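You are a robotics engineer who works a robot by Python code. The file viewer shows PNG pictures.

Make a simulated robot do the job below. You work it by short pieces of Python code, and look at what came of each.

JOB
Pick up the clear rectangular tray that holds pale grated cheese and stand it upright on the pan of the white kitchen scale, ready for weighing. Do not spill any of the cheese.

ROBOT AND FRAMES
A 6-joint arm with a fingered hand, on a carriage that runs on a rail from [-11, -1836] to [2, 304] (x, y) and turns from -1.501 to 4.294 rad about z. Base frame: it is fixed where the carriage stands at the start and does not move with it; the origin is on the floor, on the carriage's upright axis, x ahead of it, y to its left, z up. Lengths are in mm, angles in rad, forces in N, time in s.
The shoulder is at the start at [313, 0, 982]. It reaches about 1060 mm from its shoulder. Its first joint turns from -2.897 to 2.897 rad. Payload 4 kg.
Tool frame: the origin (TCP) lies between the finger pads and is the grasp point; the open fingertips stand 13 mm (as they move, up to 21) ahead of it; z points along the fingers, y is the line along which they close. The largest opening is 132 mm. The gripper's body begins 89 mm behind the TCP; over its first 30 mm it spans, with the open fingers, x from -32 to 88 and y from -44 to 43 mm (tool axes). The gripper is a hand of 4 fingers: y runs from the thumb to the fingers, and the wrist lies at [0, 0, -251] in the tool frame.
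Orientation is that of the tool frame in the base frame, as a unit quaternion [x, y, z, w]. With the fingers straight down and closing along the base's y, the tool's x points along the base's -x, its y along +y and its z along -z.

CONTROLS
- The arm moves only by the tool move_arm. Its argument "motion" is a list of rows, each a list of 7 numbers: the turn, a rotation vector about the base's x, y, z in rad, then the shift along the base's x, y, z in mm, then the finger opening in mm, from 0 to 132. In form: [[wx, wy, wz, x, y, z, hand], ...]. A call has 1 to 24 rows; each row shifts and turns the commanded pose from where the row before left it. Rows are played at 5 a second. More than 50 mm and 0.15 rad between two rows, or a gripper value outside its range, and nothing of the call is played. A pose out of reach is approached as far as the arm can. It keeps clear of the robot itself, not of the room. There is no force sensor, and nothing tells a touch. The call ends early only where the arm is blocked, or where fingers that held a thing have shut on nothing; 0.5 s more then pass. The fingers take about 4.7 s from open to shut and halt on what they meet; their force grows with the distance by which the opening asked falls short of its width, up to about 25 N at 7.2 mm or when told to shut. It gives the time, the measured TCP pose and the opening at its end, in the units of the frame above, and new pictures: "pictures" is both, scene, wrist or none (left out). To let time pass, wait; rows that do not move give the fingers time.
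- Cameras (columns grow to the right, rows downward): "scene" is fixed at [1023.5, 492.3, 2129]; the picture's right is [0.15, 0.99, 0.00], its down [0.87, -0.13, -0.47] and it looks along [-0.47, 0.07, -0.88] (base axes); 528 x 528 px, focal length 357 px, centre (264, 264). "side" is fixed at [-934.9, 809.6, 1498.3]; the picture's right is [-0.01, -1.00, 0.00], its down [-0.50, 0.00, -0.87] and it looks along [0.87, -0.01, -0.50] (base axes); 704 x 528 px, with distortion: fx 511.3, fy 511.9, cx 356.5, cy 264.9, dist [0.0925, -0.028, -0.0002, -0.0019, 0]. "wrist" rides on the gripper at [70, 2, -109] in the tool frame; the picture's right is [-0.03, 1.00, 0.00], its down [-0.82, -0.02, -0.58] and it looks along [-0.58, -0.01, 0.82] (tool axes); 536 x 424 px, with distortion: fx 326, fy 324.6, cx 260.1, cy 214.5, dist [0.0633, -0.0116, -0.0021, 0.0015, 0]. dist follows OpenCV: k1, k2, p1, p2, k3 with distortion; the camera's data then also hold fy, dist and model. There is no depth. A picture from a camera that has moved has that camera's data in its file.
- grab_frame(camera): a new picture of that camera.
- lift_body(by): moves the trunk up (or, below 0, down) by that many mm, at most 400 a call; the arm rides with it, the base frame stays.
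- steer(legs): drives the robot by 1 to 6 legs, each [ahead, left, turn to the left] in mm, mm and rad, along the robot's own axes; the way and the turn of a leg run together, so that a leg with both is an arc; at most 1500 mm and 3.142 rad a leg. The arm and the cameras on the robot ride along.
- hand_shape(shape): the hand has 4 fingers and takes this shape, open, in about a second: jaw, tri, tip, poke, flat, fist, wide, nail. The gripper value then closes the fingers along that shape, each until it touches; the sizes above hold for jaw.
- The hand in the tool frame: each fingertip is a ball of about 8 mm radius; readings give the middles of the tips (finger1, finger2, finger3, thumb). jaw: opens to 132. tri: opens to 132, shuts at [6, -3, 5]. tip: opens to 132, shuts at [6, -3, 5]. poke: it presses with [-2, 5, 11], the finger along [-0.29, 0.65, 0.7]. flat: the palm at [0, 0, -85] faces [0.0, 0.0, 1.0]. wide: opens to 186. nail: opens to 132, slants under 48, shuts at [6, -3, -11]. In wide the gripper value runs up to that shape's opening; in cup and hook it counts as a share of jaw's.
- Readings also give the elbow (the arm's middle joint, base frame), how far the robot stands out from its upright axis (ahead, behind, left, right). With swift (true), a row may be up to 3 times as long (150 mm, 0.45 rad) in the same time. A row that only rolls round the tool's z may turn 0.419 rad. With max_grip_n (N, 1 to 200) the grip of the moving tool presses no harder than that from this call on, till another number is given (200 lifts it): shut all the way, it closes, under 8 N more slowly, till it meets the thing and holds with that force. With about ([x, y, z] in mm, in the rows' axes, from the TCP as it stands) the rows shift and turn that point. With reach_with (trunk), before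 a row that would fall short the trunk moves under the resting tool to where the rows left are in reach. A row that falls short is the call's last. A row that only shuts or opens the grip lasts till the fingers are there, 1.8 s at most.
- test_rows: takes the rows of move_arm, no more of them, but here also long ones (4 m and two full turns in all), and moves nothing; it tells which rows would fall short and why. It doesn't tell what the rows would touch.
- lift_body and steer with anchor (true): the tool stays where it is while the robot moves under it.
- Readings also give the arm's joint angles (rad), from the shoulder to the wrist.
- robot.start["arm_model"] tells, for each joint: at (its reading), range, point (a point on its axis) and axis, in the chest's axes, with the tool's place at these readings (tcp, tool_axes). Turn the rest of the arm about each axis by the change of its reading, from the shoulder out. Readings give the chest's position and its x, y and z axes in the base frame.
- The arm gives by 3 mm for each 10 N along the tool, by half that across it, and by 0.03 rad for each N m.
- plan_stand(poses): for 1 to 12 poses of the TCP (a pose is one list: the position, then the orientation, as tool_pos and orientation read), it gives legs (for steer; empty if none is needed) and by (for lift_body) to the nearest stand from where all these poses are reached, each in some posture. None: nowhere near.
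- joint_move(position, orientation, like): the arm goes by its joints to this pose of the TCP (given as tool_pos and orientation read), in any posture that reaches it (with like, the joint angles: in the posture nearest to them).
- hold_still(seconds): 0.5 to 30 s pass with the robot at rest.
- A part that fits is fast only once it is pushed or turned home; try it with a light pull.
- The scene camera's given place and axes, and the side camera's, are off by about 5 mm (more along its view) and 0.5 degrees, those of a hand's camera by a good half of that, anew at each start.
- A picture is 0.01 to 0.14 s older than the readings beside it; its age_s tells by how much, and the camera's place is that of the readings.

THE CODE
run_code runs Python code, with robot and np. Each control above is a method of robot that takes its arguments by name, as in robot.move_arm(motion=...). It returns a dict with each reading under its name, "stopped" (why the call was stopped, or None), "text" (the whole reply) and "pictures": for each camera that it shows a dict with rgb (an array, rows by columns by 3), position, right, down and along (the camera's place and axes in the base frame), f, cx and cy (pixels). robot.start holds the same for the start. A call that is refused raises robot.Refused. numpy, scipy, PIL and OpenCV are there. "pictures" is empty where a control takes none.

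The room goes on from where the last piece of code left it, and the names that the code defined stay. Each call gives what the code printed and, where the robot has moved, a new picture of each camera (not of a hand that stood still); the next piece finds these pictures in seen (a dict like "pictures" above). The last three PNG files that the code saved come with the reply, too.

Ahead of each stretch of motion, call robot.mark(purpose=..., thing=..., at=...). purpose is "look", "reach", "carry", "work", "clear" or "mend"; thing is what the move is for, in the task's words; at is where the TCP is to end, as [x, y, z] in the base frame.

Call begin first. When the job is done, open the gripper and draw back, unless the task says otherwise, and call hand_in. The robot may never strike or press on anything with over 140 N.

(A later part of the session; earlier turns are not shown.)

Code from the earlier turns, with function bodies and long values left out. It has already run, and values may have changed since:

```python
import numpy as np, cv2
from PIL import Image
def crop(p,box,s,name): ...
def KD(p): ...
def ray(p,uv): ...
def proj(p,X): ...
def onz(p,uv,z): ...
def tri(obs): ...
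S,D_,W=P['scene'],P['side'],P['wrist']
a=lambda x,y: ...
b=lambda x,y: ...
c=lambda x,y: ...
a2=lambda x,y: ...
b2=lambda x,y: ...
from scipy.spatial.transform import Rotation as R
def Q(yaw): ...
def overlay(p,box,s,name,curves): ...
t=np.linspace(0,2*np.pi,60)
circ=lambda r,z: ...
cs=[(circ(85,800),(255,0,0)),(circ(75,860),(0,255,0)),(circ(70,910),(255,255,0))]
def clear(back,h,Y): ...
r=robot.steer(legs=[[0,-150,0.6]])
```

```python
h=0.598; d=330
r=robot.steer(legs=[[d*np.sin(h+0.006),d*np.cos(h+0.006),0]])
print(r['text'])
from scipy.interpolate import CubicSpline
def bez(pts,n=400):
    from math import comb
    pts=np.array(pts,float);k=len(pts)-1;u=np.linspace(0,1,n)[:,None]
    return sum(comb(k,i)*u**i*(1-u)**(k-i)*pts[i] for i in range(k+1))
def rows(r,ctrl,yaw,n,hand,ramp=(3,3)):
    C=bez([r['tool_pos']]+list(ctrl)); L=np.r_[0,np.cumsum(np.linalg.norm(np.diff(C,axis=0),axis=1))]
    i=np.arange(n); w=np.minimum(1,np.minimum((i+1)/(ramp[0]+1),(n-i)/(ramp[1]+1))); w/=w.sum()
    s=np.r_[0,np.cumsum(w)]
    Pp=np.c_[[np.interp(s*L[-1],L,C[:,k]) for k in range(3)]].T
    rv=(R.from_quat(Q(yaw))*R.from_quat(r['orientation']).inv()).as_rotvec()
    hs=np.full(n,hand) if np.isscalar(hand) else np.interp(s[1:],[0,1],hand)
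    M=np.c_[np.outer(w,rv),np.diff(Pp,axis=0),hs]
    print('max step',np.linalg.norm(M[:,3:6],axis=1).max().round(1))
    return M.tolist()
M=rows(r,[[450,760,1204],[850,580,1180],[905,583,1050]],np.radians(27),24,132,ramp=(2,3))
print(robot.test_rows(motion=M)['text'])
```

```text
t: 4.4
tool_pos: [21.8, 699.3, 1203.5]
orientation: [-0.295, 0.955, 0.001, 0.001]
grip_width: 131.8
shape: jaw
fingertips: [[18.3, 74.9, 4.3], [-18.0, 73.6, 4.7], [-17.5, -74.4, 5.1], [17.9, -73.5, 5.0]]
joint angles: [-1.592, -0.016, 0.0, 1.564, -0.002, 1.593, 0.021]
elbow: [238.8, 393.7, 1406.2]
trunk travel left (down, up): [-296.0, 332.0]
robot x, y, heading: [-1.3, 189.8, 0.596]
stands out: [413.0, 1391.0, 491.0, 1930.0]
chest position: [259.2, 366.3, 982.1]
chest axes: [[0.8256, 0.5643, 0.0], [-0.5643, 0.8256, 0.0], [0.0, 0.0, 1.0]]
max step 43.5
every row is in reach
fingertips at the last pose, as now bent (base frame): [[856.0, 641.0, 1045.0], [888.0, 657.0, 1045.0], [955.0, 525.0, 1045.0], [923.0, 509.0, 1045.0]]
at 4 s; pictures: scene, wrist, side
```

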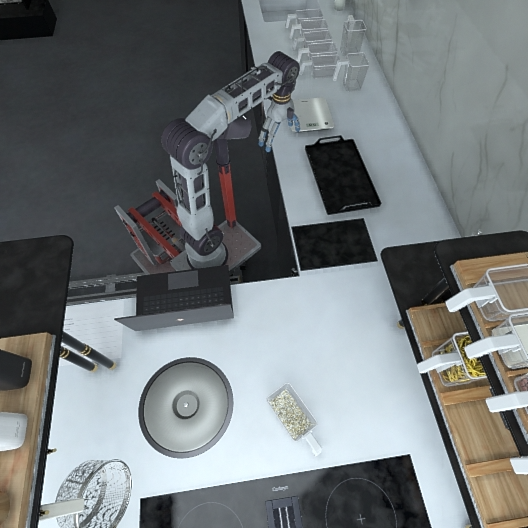

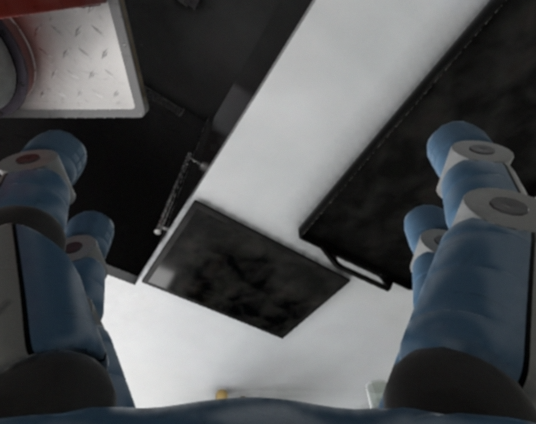

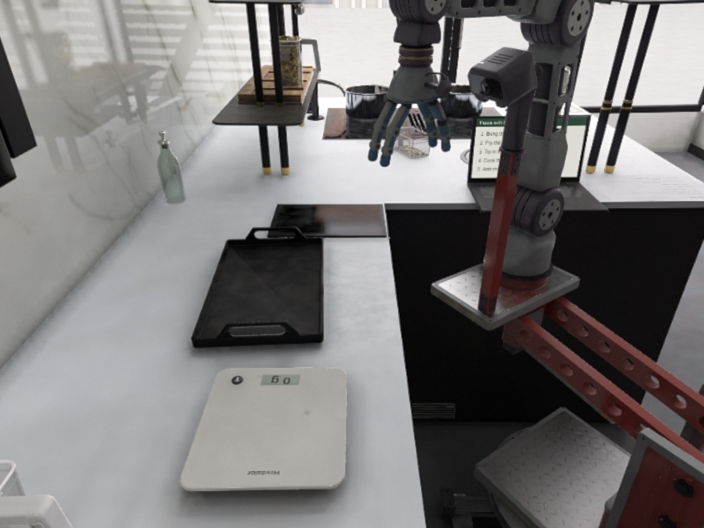

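```python
M=rows(r,[[430,760,1204],[810,600,1190],[893,578,1040]],np.radians(27),24,132,ramp=(2,3))
r=robot.move_arm(motion=M)
print(r['text'])
```

```text
max step 43.2
t: 9.6
tool_pos: [893.6, 578.4, 1039.7]
orientation: [-0.234, 0.972, -0.002, 0.001]
grip_width: 131.8
shape: jaw
fingertips: [[18.3, 74.9, 4.3], [-18.0, 73.6, 4.7], [-17.5, -74.4, 5.1], [17.9, -73.5, 5.0]]
joint angles: [0.278, 0.654, 0.0, 1.03, -0.005, 1.457, -1.721]
elbow: [533.0, 462.4, 1296.0]
joints allow a turn about the tool's z of: [4.712, -1.222]
trunk travel left (down, up): [-296.0, 332.0]
robot x, y, heading: [0.6, 188.2, 0.596]
stands out: [1004.0, 1391.0, 356.0, 1930.0]
chest position: [260.2, 367.5, 982.3]
chest axes: [[0.8256, 0.5643, -0.0001], [-0.5643, 0.8256, 0.0], [0.0001, 0.0, 1.0]]
at 10 s; pictures: scene, wrist, side
```

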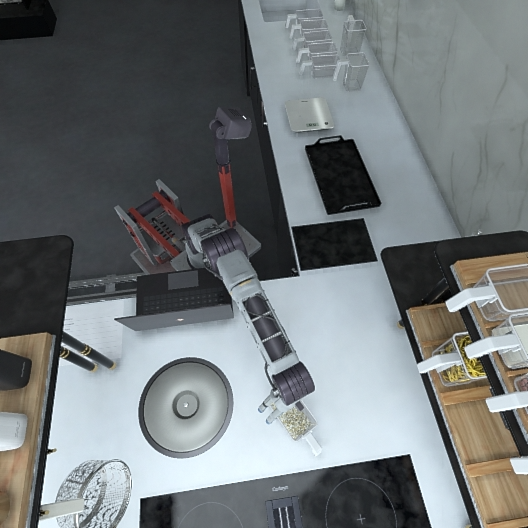

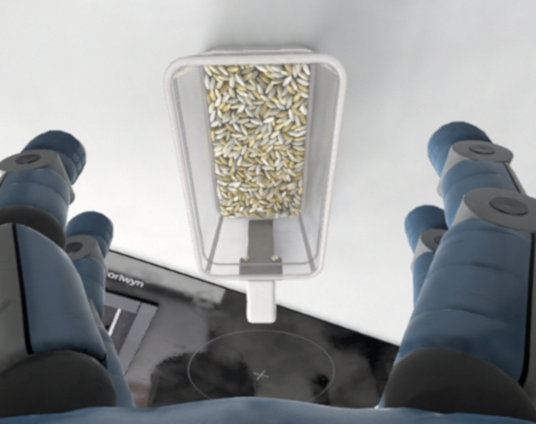

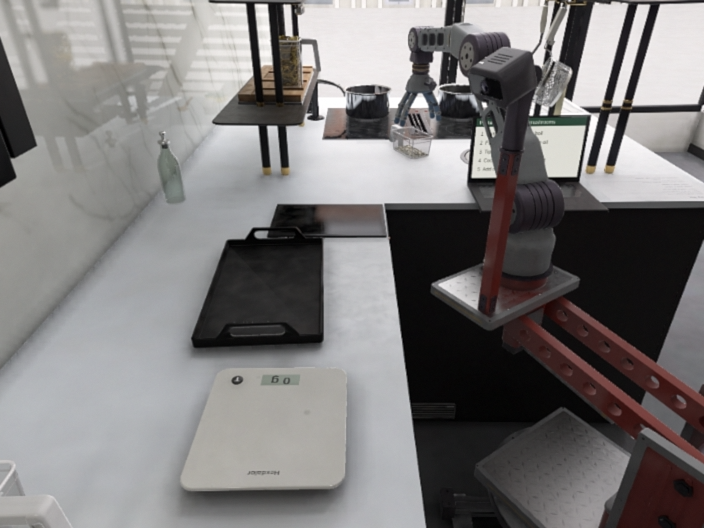

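```python
W1=seen['wrist']; D1=seen['side']; S1=seen['scene']; r1=r
print({a_:b_ for a_,b_ in W1.items() if a_!='rgb'})
crop(W1,(140,30,380,340),4,'a.png')
def tips(r): return np.array(r['tool_pos'])+R.from_quat(r['orientation']).apply(r['fingertips'])
cs=[(T+8*np.c_[np.zeros(60),np.cos(t),np.sin(t)],(255,0,0)) for T in tips(r)]
overlay(D1,(375,85,465,170),10,'b.png',cs)
```

```text
{'position': array([ 828.9,  548.1, 1147.1]), 'right': array([-0.4331,  0.9013, -0.0061]), 'down': array([0.7349, 0.357 , 0.5766]), 'along': array([ 0.5219,  0.2453, -0.817 ]), 'f': 326.0, 'cx': 260.1, 'cy': 214.5, 'fy': 324.6, 'dist': array([ 0.0633, -0.0116, -0.0021,  0.0015,  0.    ]), 'model': 'radial', 'age_s': 0.074}
at 10 s; pictures: a.png, b.png
```

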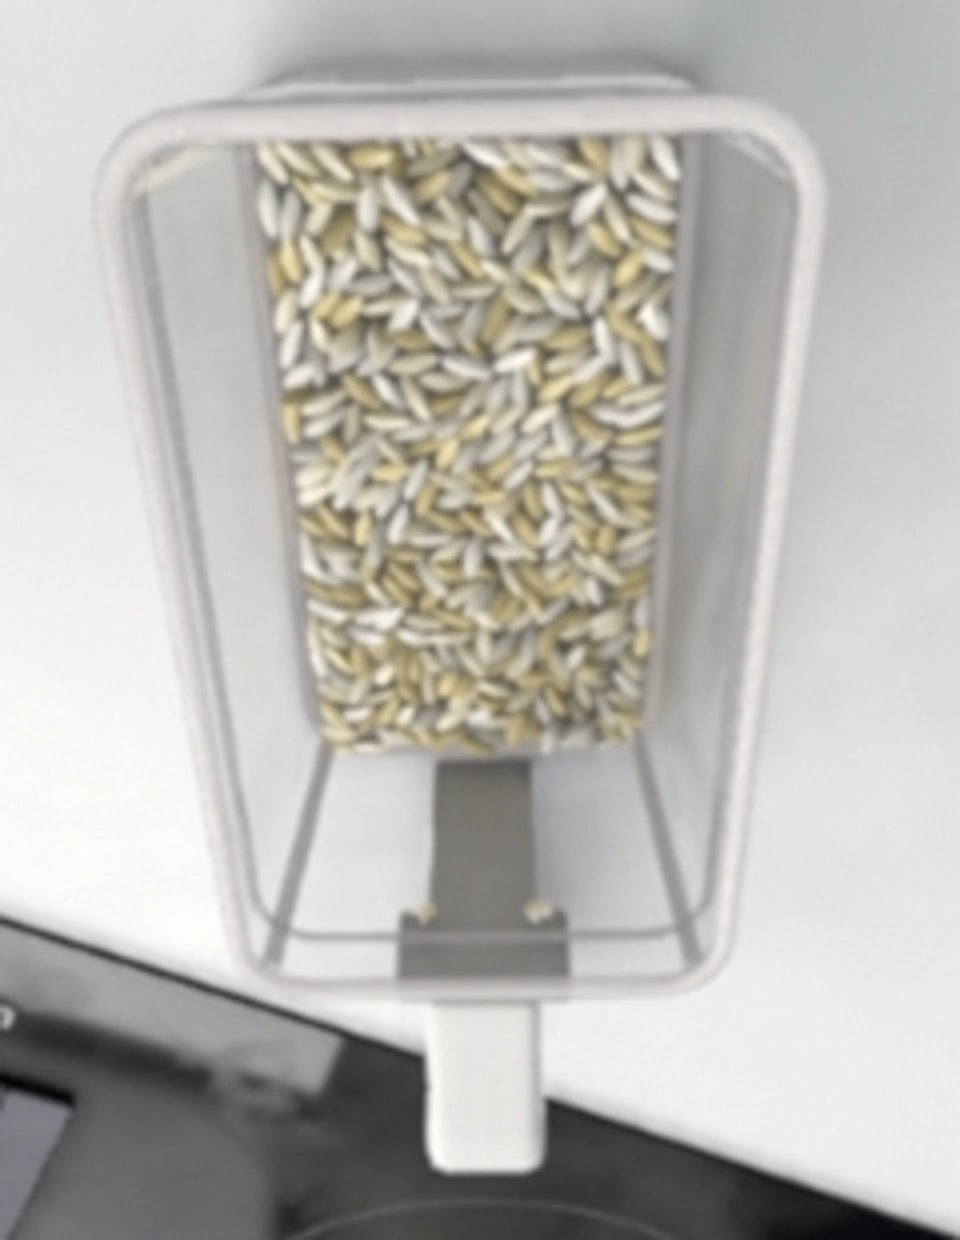

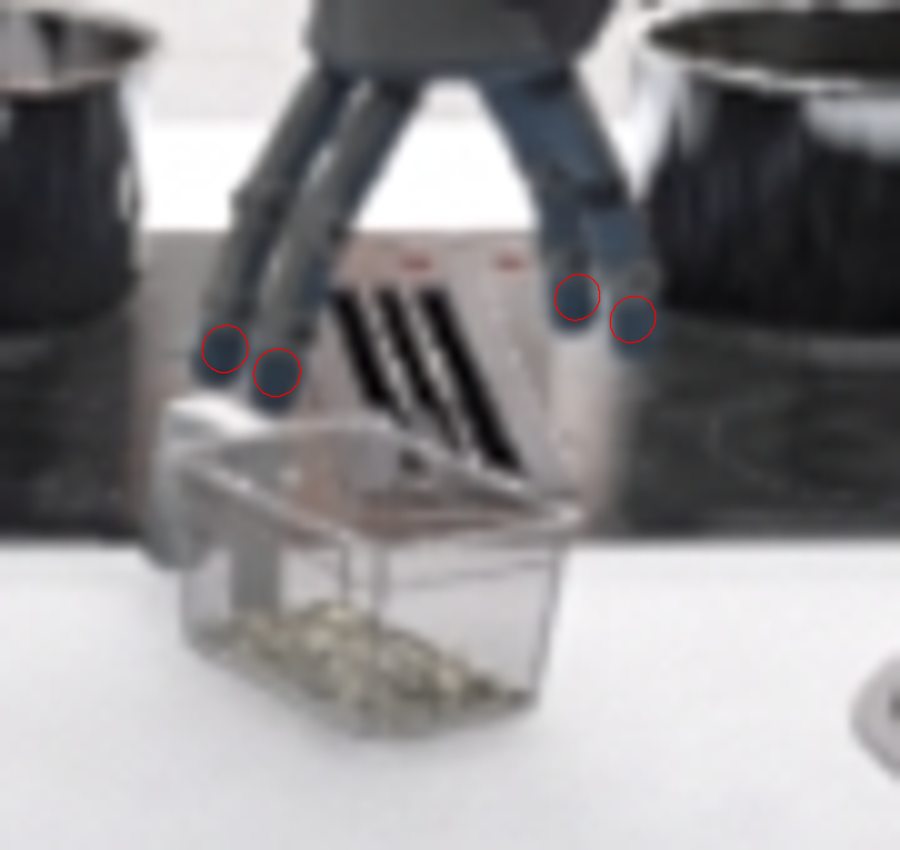

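```python
w=lambda x,y:(140+x/4-.5,30+y/4-.5)
d1=lambda x,y:(375+x/10-.5+0.2,85+y/10-.5-1.2)
print(tri([(W1,w(125,130)),(D1,d1(578,512))]),tri([(W1,w(795,125)),(D1,d1(360,537))]),tri([(W1,w(715,975)),(D1,d1(183,458))]),tri([(W1,w(255,980)),(D1,d1(380,425))]))
c_=lambda x,y:(300+x/9-.5,325+y/9-.5)
print('w-w',tri([(W1,w(125,130)),(W,c_(232,530))]),tri([(W1,w(795,125)),(W,c_(590,437))]))
ax=np.array([np.cos(np.radians(27)),np.sin(np.radians(27)),0]); ay=np.array([-ax[1],ax[0],0]); o=np.array(r['tool_pos'])
for z in (975,980,985):
    print(z)
    for n,uv in dict(Ln=(96,220),Lf=(219,900),Rn=(827,220),Rf=(741,900),N1=(220,100),N2=(700,95),F1=(320,999),F2=(650,997),H=(485,1173)).items():
        X=onz(W1,w(*uv),z)-o; print('  ',n,round(X@ax,1),round(X@ay,1),end=';')
    print()
for z in (903,):
    for n,uv in dict(Ln=(240,170),Lf=(305,700),Rn=(705,170),Rf=(662,700),N=(480,62),F=(400,760)).items():
        X=onz(W1,w(*uv),z)-o; print('  ',n,round(X@ax,1),round(X@ay,1),end=';')
print()
print('hob cross',tri([(W1,(261,375)),(S,(361,519))]))
print('bottom',tri([(W1,w(250,70)),(D1,d1(536,706))]),tri([(W1,w(700,68)),(D1,d1(375,738))]))
```

```text
(array([874.8, 523.5, 981.6]), [0.3, 0.3]) (array([842.2, 598.7, 980.9]), [5.9, 5.9]) (array([965.1, 658.3, 977.6]), [1.2, 1.2]) (array([1000.6,  582.7,  979.7]), [1.9, 1.9])
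w-w (array([875.6, 521.7, 980.3]), [1.4, 1.4]) (array([841.2, 592.2, 979.6]), [0.8, 0.8])
975
   Ln -30.5 -47.9;   Lf 83.9 -48.9;   Rn -28.5 43.1;   Rf 85.5 43.2;   N1 -43.6 -30.5;   N2 -42.9 26.3;   F1 109.2 -33.4;   F2 109.7 28.4;   H 161.7 -3.6;
980
   Ln -31.7 -46.4;   Lf 79.4 -47.4;   Rn -29.7 41.9;   Rf 81.0 42.0;   N1 -44.4 -29.5;   N2 -43.7 25.6;   F1 104.0 -32.4;   F2 104.4 27.7;   H 155.0 -3.4;
985
   Ln -32.9 -45.0;   Lf 74.9 -45.9;   Rn -31.0 40.7;   Rf 76.4 40.8;   N1 -45.2 -28.6;   N2 -44.5 24.9;   F1 98.7 -31.3;   F2 99.2 26.9;   H 148.2 -3.3;
   Ln -21.2 -42.3;   Lf 89.0 -42.6;   Rn -19.4 38.1;   Rf 90.6 37.3;   N -36.8 -0.4;   F 106.1 -22.3;
hob cross (array([1218.8,  736.7,  909.9]), [1.5, 1.5])
bottom (array([877.4, 530.6, 910.9]), [2.4, 2.4]) (array([845.8, 593.9, 909.7]), [0.6, 0.6])
at 10 s; pictures: none, as the robot has not moved
```

```python
G=o+ax*36+ay*(-2.4); G[2]=957
robot.mark(purpose="reach",thing="clear rectangular tray of grated cheese",at=G.round(1).tolist())
M=rows(r,[G+[0,0,45],G],np.radians(26.7),7,(132,110),ramp=(1,3))
M+=[[0,0,0,0,0,0,0]]
r=robot.move_arm(motion=M,max_grip_n=14)
print(r['text'])
```

```text
max step 18.5
t: 13.3
tool_pos: [926.8, 591.7, 957.5]
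orientation: [-0.23, 0.973, 0.001, 0.0]
grip_width: 78.9
shape: jaw
fingertips: [[18.1, 45.5, 4.9], [-18.2, 47.1, 4.1], [-18.4, -47.4, 5.3], [17.1, -48.1, 5.2]]
joint angles: [0.276, 0.787, 0.0, 1.005, 0.002, 1.349, -1.712]
elbow: [573.1, 472.6, 1252.7]
joints allow a turn about the tool's z of: [4.712, -1.222]
trunk travel left (down, up): [-296.0, 332.0]
robot x, y, heading: [0.6, 188.2, 0.596]
stands out: [1039.0, 1391.0, 356.0, 1930.0]
chest position: [260.2, 367.5, 982.3]
chest axes: [[0.8256, 0.5643, 0.0], [-0.5643, 0.8256, 0.0], [0.0, 0.0, 1.0]]
at 13 s; pictures: scene, wrist, side
```

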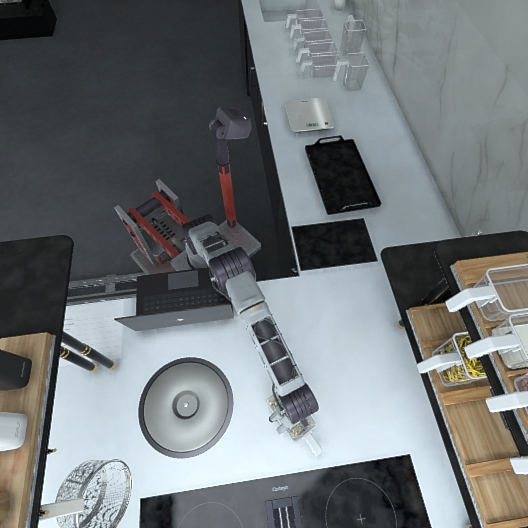

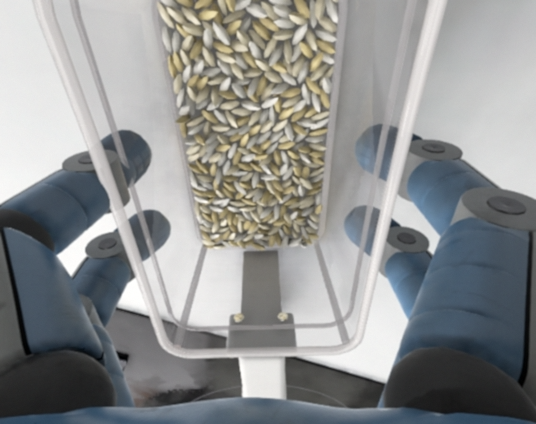

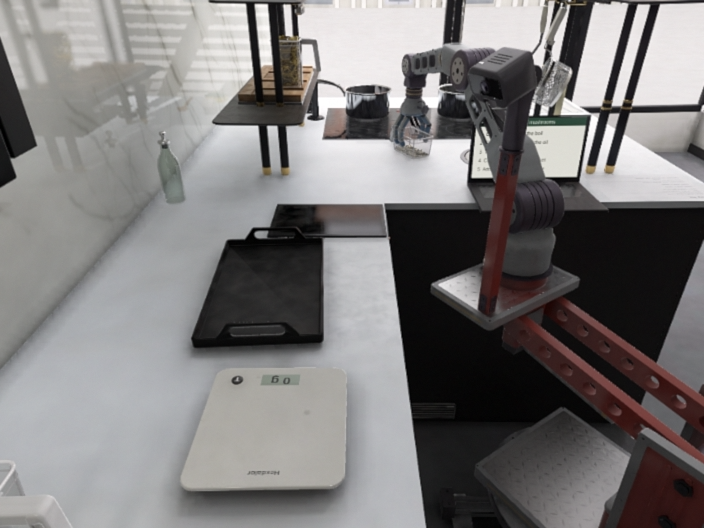

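```python
Wg=seen['wrist']; rg=r
robot.mark(purpose="carry",thing="clear rectangular tray of grated cheese",at=[-422,929,990])
p0=np.array(r['tool_pos'])
M=rows(r,[p0+[0,0,125],[860,615,1075],[470,700,1075]],np.radians(26.7),17,0,ramp=(5,3))
tr=robot.test_rows(motion=M); print(tr['text'])
if 'every row is in reach' in tr['text']:
    r=robot.move_arm(motion=M)
    print(r['text'])
```

```text
max step 41.3
every row is in reach
fingertips at the last pose, as now bent (base frame): [[433.0, 733.0, 1070.0], [464.0, 751.0, 1070.0], [507.0, 667.0, 1070.0], [475.0, 649.0, 1070.0]]
t: 17.1
tool_pos: [468.2, 701.9, 1075.7]
orientation: [-0.23, 0.973, 0.0, 0.001]
grip_width: 78.3
shape: jaw
fingertips: [[18.1, 45.5, 4.9], [-18.2, 47.1, 4.1], [-18.4, -47.4, 5.3], [17.1, -48.1, 5.2]]
joint angles: [-0.412, -0.037, 0.0, 1.925, -0.002, 1.253, -1.025]
elbow: [270.9, 386.7, 1408.3]
joints allow a turn about the tool's z of: [4.014, -1.92]
trunk travel left (down, up): [-296.0, 332.0]
robot x, y, heading: [0.6, 188.1, 0.596]
stands out: [728.0, 1391.0, 356.0, 1930.0]
chest position: [260.2, 367.5, 982.3]
chest axes: [[0.8256, 0.5643, -0.0001], [-0.5643, 0.8256, 0.0], [0.0, 0.0, 1.0]]
at 17 s; pictures: scene, wrist, side
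```

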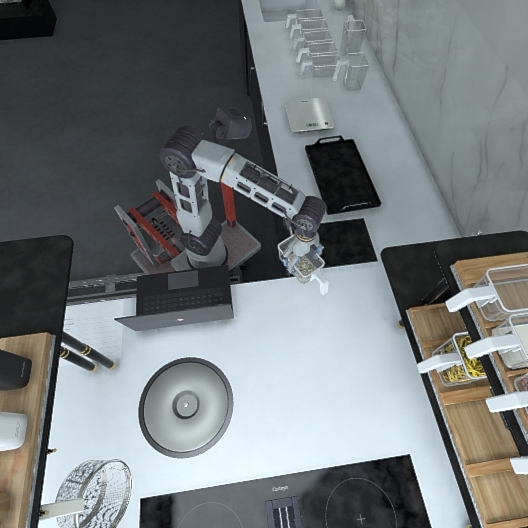

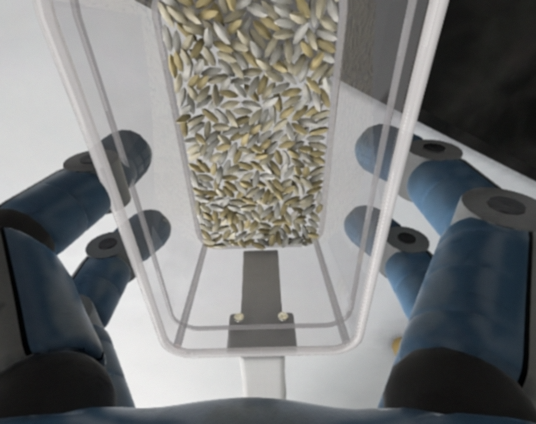

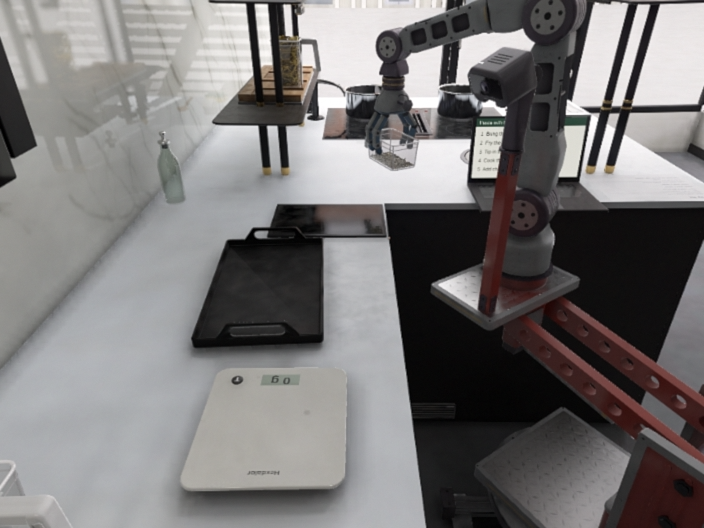

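```python
r2=r; D2=seen['side']; S2=seen['scene']
r=robot.steer(legs=[[0,0,1.1]])
print(r['text'])
```

```text
t: 20.3
tool_pos: [-230.8, 843.0, 1075.5]
orientation: [-0.7, 0.714, 0.0, 0.001]
grip_width: 78.3
shape: jaw
fingertips: [[18.1, 45.5, 4.9], [-18.2, 47.1, 4.1], [-18.4, -47.4, 5.3], [17.1, -48.1, 5.2]]
joint angles: [-0.41, -0.037, 0.0, 1.923, 0.0, 1.253, -1.028]
elbow: [-46.1, 520.8, 1408.3]
trunk travel left (down, up): [-296.0, 332.0]
robot x, y, heading: [-1.3, 191.0, 1.681]
stands out: [728.0, 2256.0, 399.0, 238.0]
chest position: [-35.9, 501.3, 981.7]
chest axes: [[-0.1135, 0.9935, 0.0], [-0.9935, -0.1135, 0.0], [0.0, 0.0, 1.0]]
at 20 s; pictures: scene, wrist, side
```

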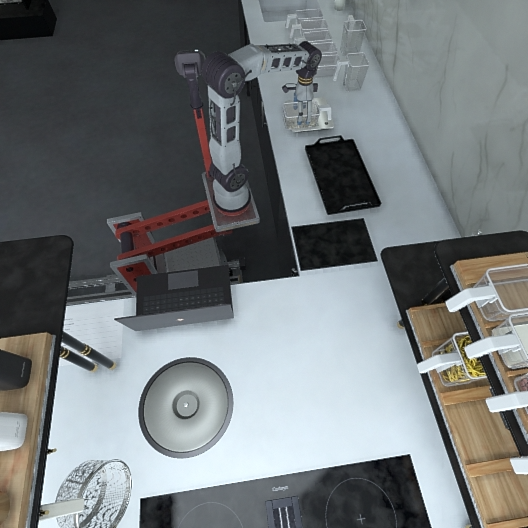

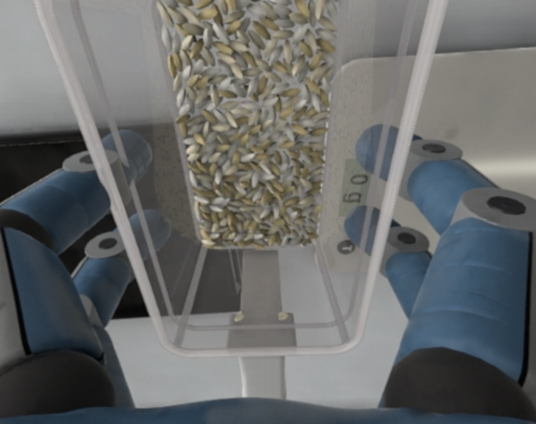

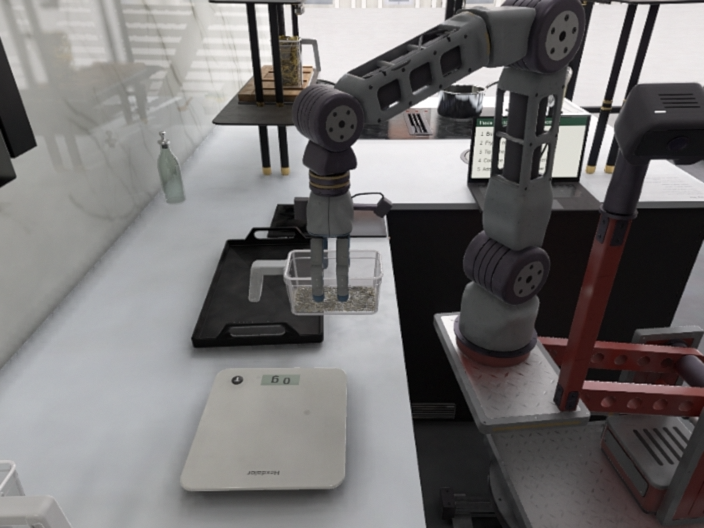

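```python
r3=r; W3=seen['wrist']; D3=seen['side']; S3=seen['scene']
crop(W3,(310,40,470,290),5,'a.png')
def ball(p,T): return T+8*(np.outer(np.cos(t),p['right'])+np.outer(np.sin(t),p['down']))
def rect(r,z,x0,x1,hw): return np.array(r['tool_pos'])+R.from_quat(r['orientation']).apply([[x0,-hw,z],[x1,-hw,z],[x1,hw,z],[x0,hw,z]])
cs=[(ball(D3,T),(255,0,0)) for T in tips(r)]+[(rect(r,-22.5,-68,80,44.5),(0,255,0)),(rect(r,52,-61,73,37),(255,255,0))]
overlay(D3,(240,225,400,330),8,'b.png',cs)
```

```text
at 20 s; pictures: a.png, b.png
```

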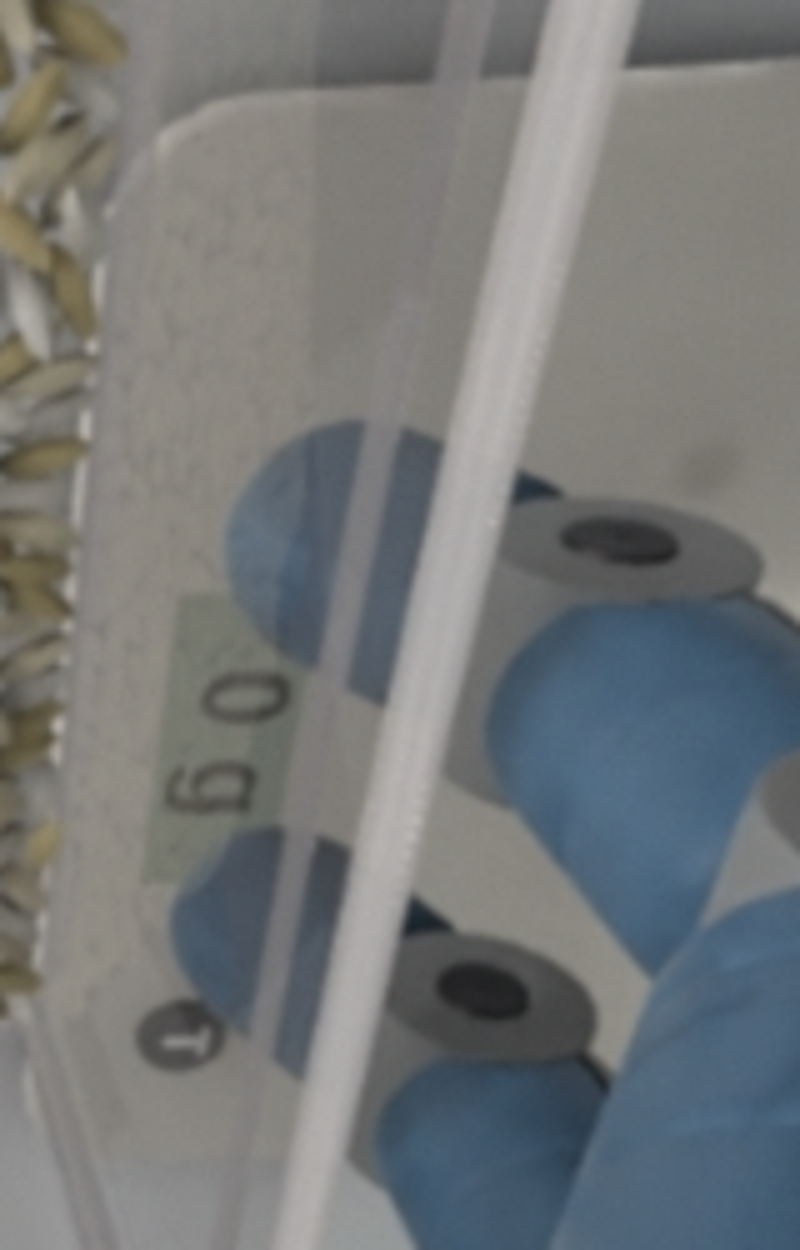

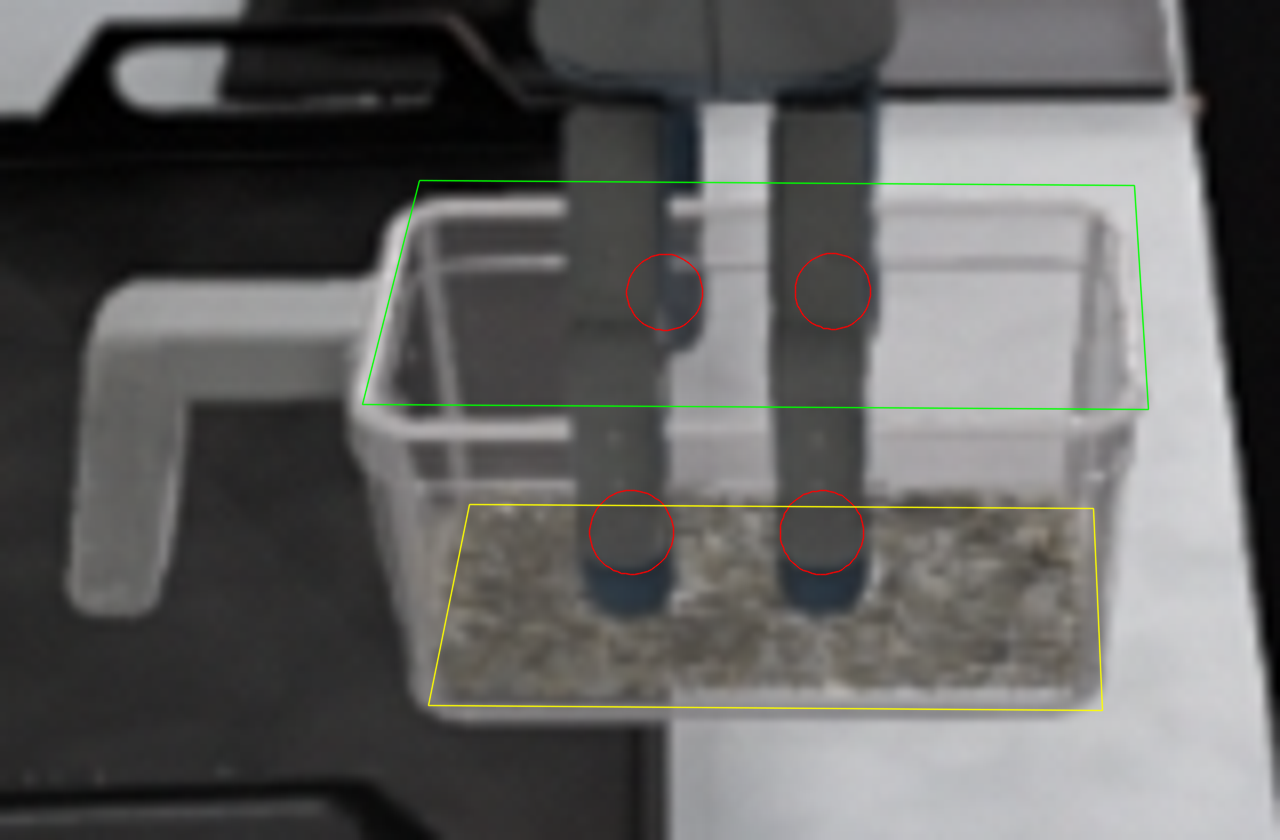

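```python
w3=lambda x,y:(310+x/5-.5,40+y/5-.5)
for dv in (1.2,2.2,3):
    f=lambda uv:(uv[0]+0.5,uv[1]-dv)
    print(dv,'button',tri([(W3,w3(180,1035)),(D_,f(b2(361,150)))]),'zero',tri([(W3,w3(246,698)),(D_,f(b2(608,154)))]),'spot',tri([(W3,w3(710,467)),(D_,f(b2(709,311)))]))
f=lambda uv:(uv[0]+0.5,uv[1]-2.2)
for uv in [(275,90),(912,88),(900,685),(55,695),(480,175),(668,175)]:
    print(onz(D_,f(b2(*uv)),938).round(1))
```

```text
1.2 button (array([-312.8,  994.4,  930.8]), [0.8, 0.8]) zero (array([-316. ,  916.3,  930.7]), [1.1, 1.1]) spot (array([-382.5,  879. ,  930.2]), [0.9, 0.9])
2.2 button (array([-312.3,  993.9,  932. ]), [0.2, 0.2]) zero (array([-315.5,  916. ,  932.1]), [0.7, 0.7]) spot (array([-381.8,  878.7,  931.3]), [0.7, 0.7])
3 button (array([-312. ,  993.6,  933. ]), [0.2, 0.2]) zero (array([-315.1,  915.7,  933.2]), [0.4, 0.4]) spot (array([-381.3,  878.6,  932.3]), [0.5, 0.5])
[-290.5 1024.9  938. ]
[-293.   818.7  938. ]
[-512.4  820.   938. ]
[-510.2 1028.1  938. ]
[-331.1  952.8  938. ]
[-332.1  894.5  938. ]
at 20 s; pictures: none, as the robot has not moved
```

```python
T=np.array([-408,927,984.])
robot.mark(purpose="carry",thing="clear rectangular tray of grated cheese",at=T.tolist())
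M=rows(r,[[-370,910,1080],T+[0,0,85],T+[0,0,6]],np.radians(90),11,0,ramp=(2,5))
M+=[[0,0,0,0,0,-3.5,0],[0,0,0,0,0,-2.5,0]]
tr=robot.test_rows(motion=M); print(tr['text'])
if 'every row is in reach' in tr['text']:
    r=robot.move_arm(motion=M)
    print(r['text'])
```

```text
max step 33.1
every row is in reach
fingertips at the last pose, as now bent (base frame): [[-455.0, 909.0, 980.0], [-456.0, 945.0, 980.0], [-362.0, 945.0, 980.0], [-361.0, 909.0, 980.0]]
t: 23.2
tool_pos: [-408.4, 926.0, 984.3]
orientation: [-0.706, 0.708, -0.001, -0.002]
grip_width: 78.3
shape: jaw
fingertips: [[18.1, 45.5, 4.9], [-18.2, 47.1, 4.1], [-18.4, -47.4, 5.3], [17.1, -48.1, 5.2]]
joint angles: [-0.606, 0.415, 0.0, 1.578, 0.003, 1.15, -0.848]
elbow: [-170.3, 653.7, 1352.1]
joints allow a turn about the tool's z of: [3.84, -2.094]
trunk travel left (down, up): [-296.0, 332.0]
robot x, y, heading: [-1.2, 191.0, 1.681]
stands out: [838.0, 2256.0, 399.0, 238.0]
chest position: [-35.9, 501.3, 981.7]
chest axes: [[-0.1138, 0.9935, -0.0001], [-0.9935, -0.1138, 0.0], [0.0, 0.0001, 1.0]]
at 23 s; pictures: scene, wrist, side
```

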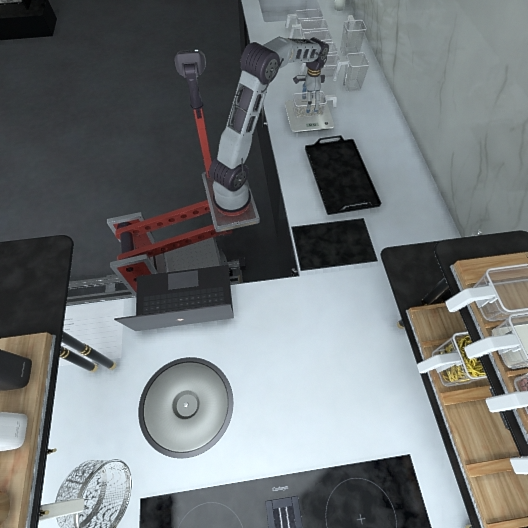

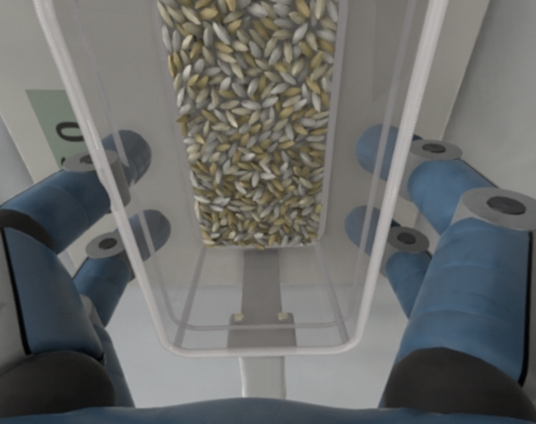

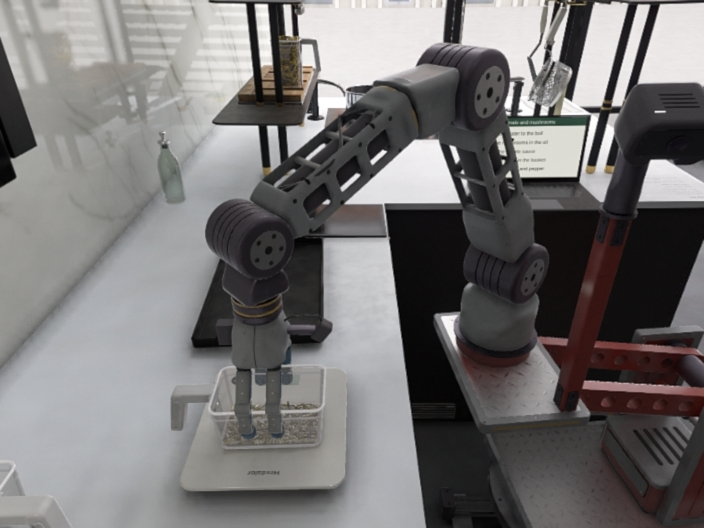

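```python
W4=robot.grab_frame(camera='wrist')['pictures']['wrist']; D4=seen['side']
crop(W4,(0,60,130,200),7,'a.png')
print(tri([(W3,w3(178,595)),(W4,(25,89))]),tri([(W3,w3(246,698)),(W4,(72,131))]))
cs=[(rect(r,-22.5,-68,80,44.5),(0,255,0)),(rect(r,52,-61,73,37),(255,255,0))]
overlay(D4,(160,340,360,500),6,'b.png',cs)
```

```text
(array([-302.1,  896.7,  930.2]), [0.7, 0.7]) (array([-316. ,  917. ,  930.3]), [0.8, 0.8])
at 23 s; pictures: a.png, b.png
```

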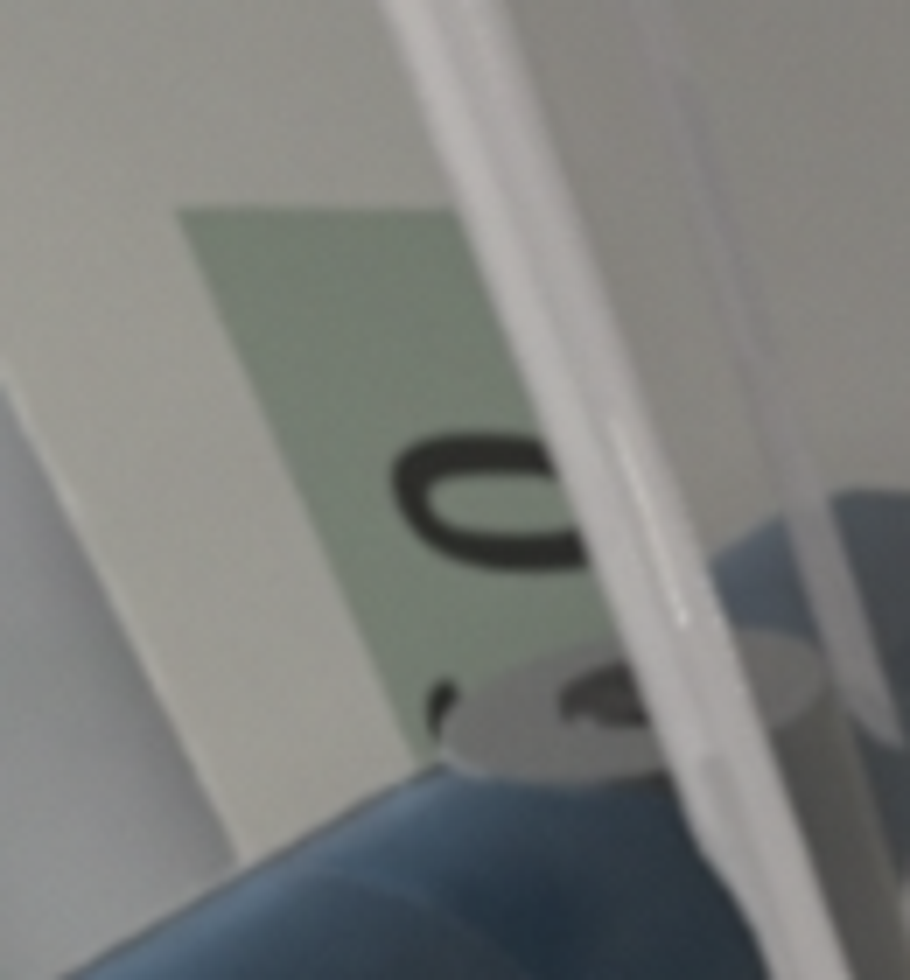

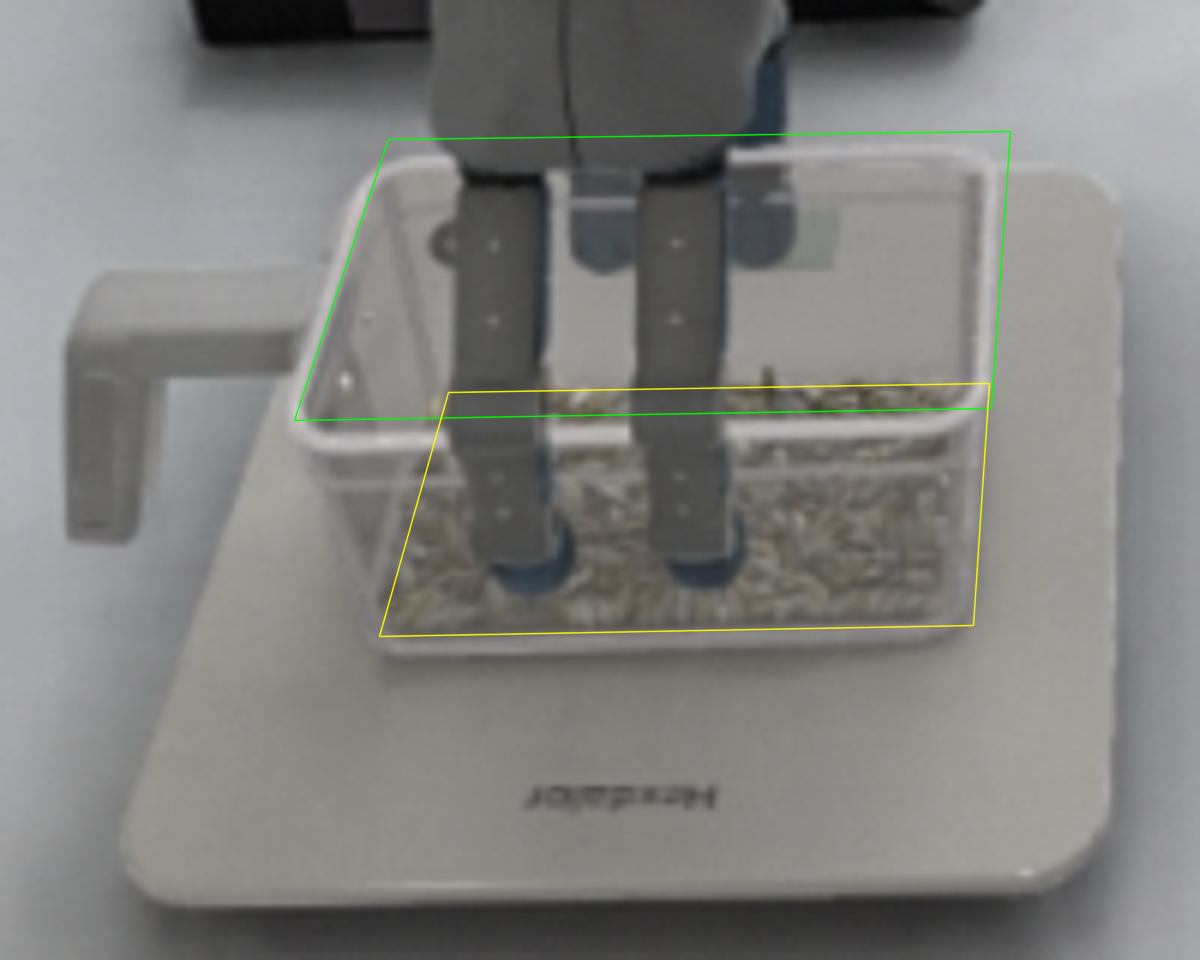

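```python
r=robot.move_arm(motion=[[0,0,0,0,0,-2,0],[0,0,0,0,0,-1.3,0]])
print(r['text'])
```

```text
t: 24.0
tool_pos: [-409.4, 926.9, 983.4]
orientation: [-0.706, 0.708, -0.001, -0.002]
grip_width: 78.3
shape: jaw
fingertips: [[18.1, 45.5, 4.9], [-18.2, 47.1, 4.1], [-18.4, -47.4, 5.3], [17.1, -48.1, 5.2]]
joint angles: [-0.607, 0.417, 0.0, 1.578, 0.003, 1.145, -0.846]
elbow: [-172.4, 659.2, 1354.3]
joints allow a turn about the tool's z of: [3.84, -2.094]
trunk travel left (down, up): [-296.0, 332.0]
robot x, y, heading: [-1.2, 191.0, 1.681]
stands out: [838.0, 2256.0, 399.0, 238.0]
chest position: [-35.9, 501.2, 981.8]
chest axes: [[-0.1137, 0.9935, 0.0001], [-0.9935, -0.1137, 0.0], [0.0, 0.0, 1.0]]
at 24 s; pictures: scene, wrist, side
```

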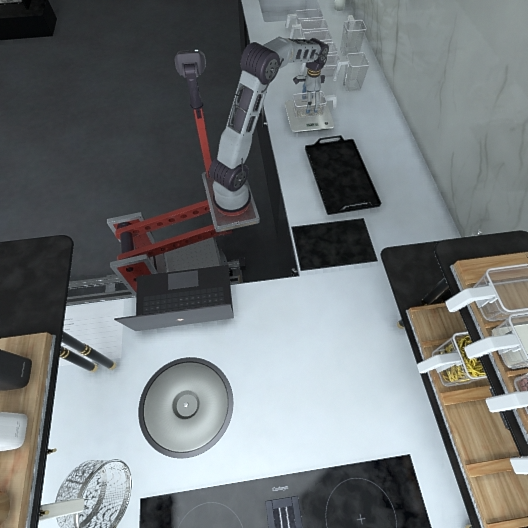

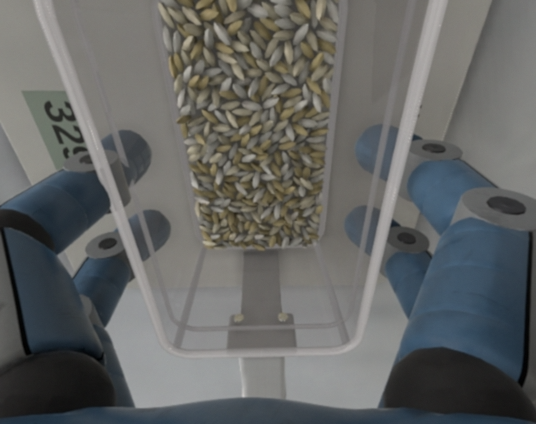

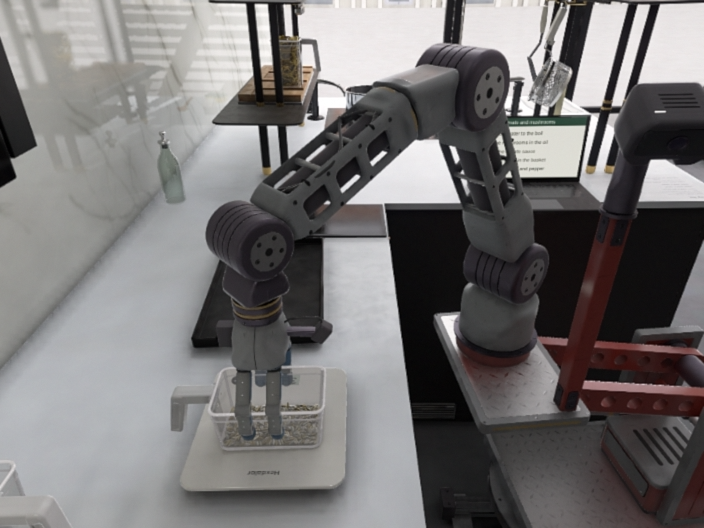

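```python
p0=np.array(r['tool_pos']); E=p0+[35,-70,140]
robot.mark(purpose="clear",thing="clear rectangular tray of grated cheese",at=E.round(1).tolist())
r=robot.move_arm(motion=[[0,0,0,0,0,0,112]])
print(r['grip_width'],r['tool_pos'],r['fingertips'])
if r['grip_width']>104:
    M=rows(r,[p0+[0,0,70],p0+[0,0,110],E],np.radians(90),8,(112,132),ramp=(3,2))
    r=robot.move_arm(motion=M)
    print(r['text'])
    D5=robot.grab_frame(camera='side')['pictures']['side']; S5=robot.grab_frame(camera='scene')['pictures']['scene']
    crop(D5,(160,340,360,500),5,'a.png')
    Image.fromarray(np.hstack([S['rgb'],S5['rgb']])).resize((1584,792),Image.BICUBIC).save('b.png')
```

```text
110.8 [-409.8, 926.6, 980.0] [[17.6, 63.4, 5.7], [-18.0, 63.9, 6.1], [-18.3, -64.5, 4.7], [18.7, -63.5, 4.2]]
max step 32.6
t: 27.9
tool_pos: [-374.4, 856.7, 1124.7]
orientation: [0.709, -0.705, -0.002, 0.001]
grip_width: 131.5
shape: jaw
fingertips: [[17.3, 73.8, 5.4], [-18.1, 73.1, 4.8], [-18.0, -74.1, 5.3], [18.3, -73.8, 5.0]]
joint angles: [-0.648, 0.176, 0.0, 1.543, 0.002, 1.419, -0.815]
elbow: [-111.2, 582.4, 1389.9]
joints allow a turn about the tool's z of: [3.665, -2.094]
trunk travel left (down, up): [-296.0, 332.0]
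robot x, y, heading: [-1.2, 191.0, 1.681]
stands out: [759.0, 2256.0, 399.0, 238.0]
chest position: [-35.9, 501.3, 981.7]
chest axes: [[-0.1138, 0.9935, 0.0], [-0.9935, -0.1138, 0.0], [0.0, 0.0, 1.0]]
at 28 s; pictures: scene, wrist, side, a.png, b.png
```

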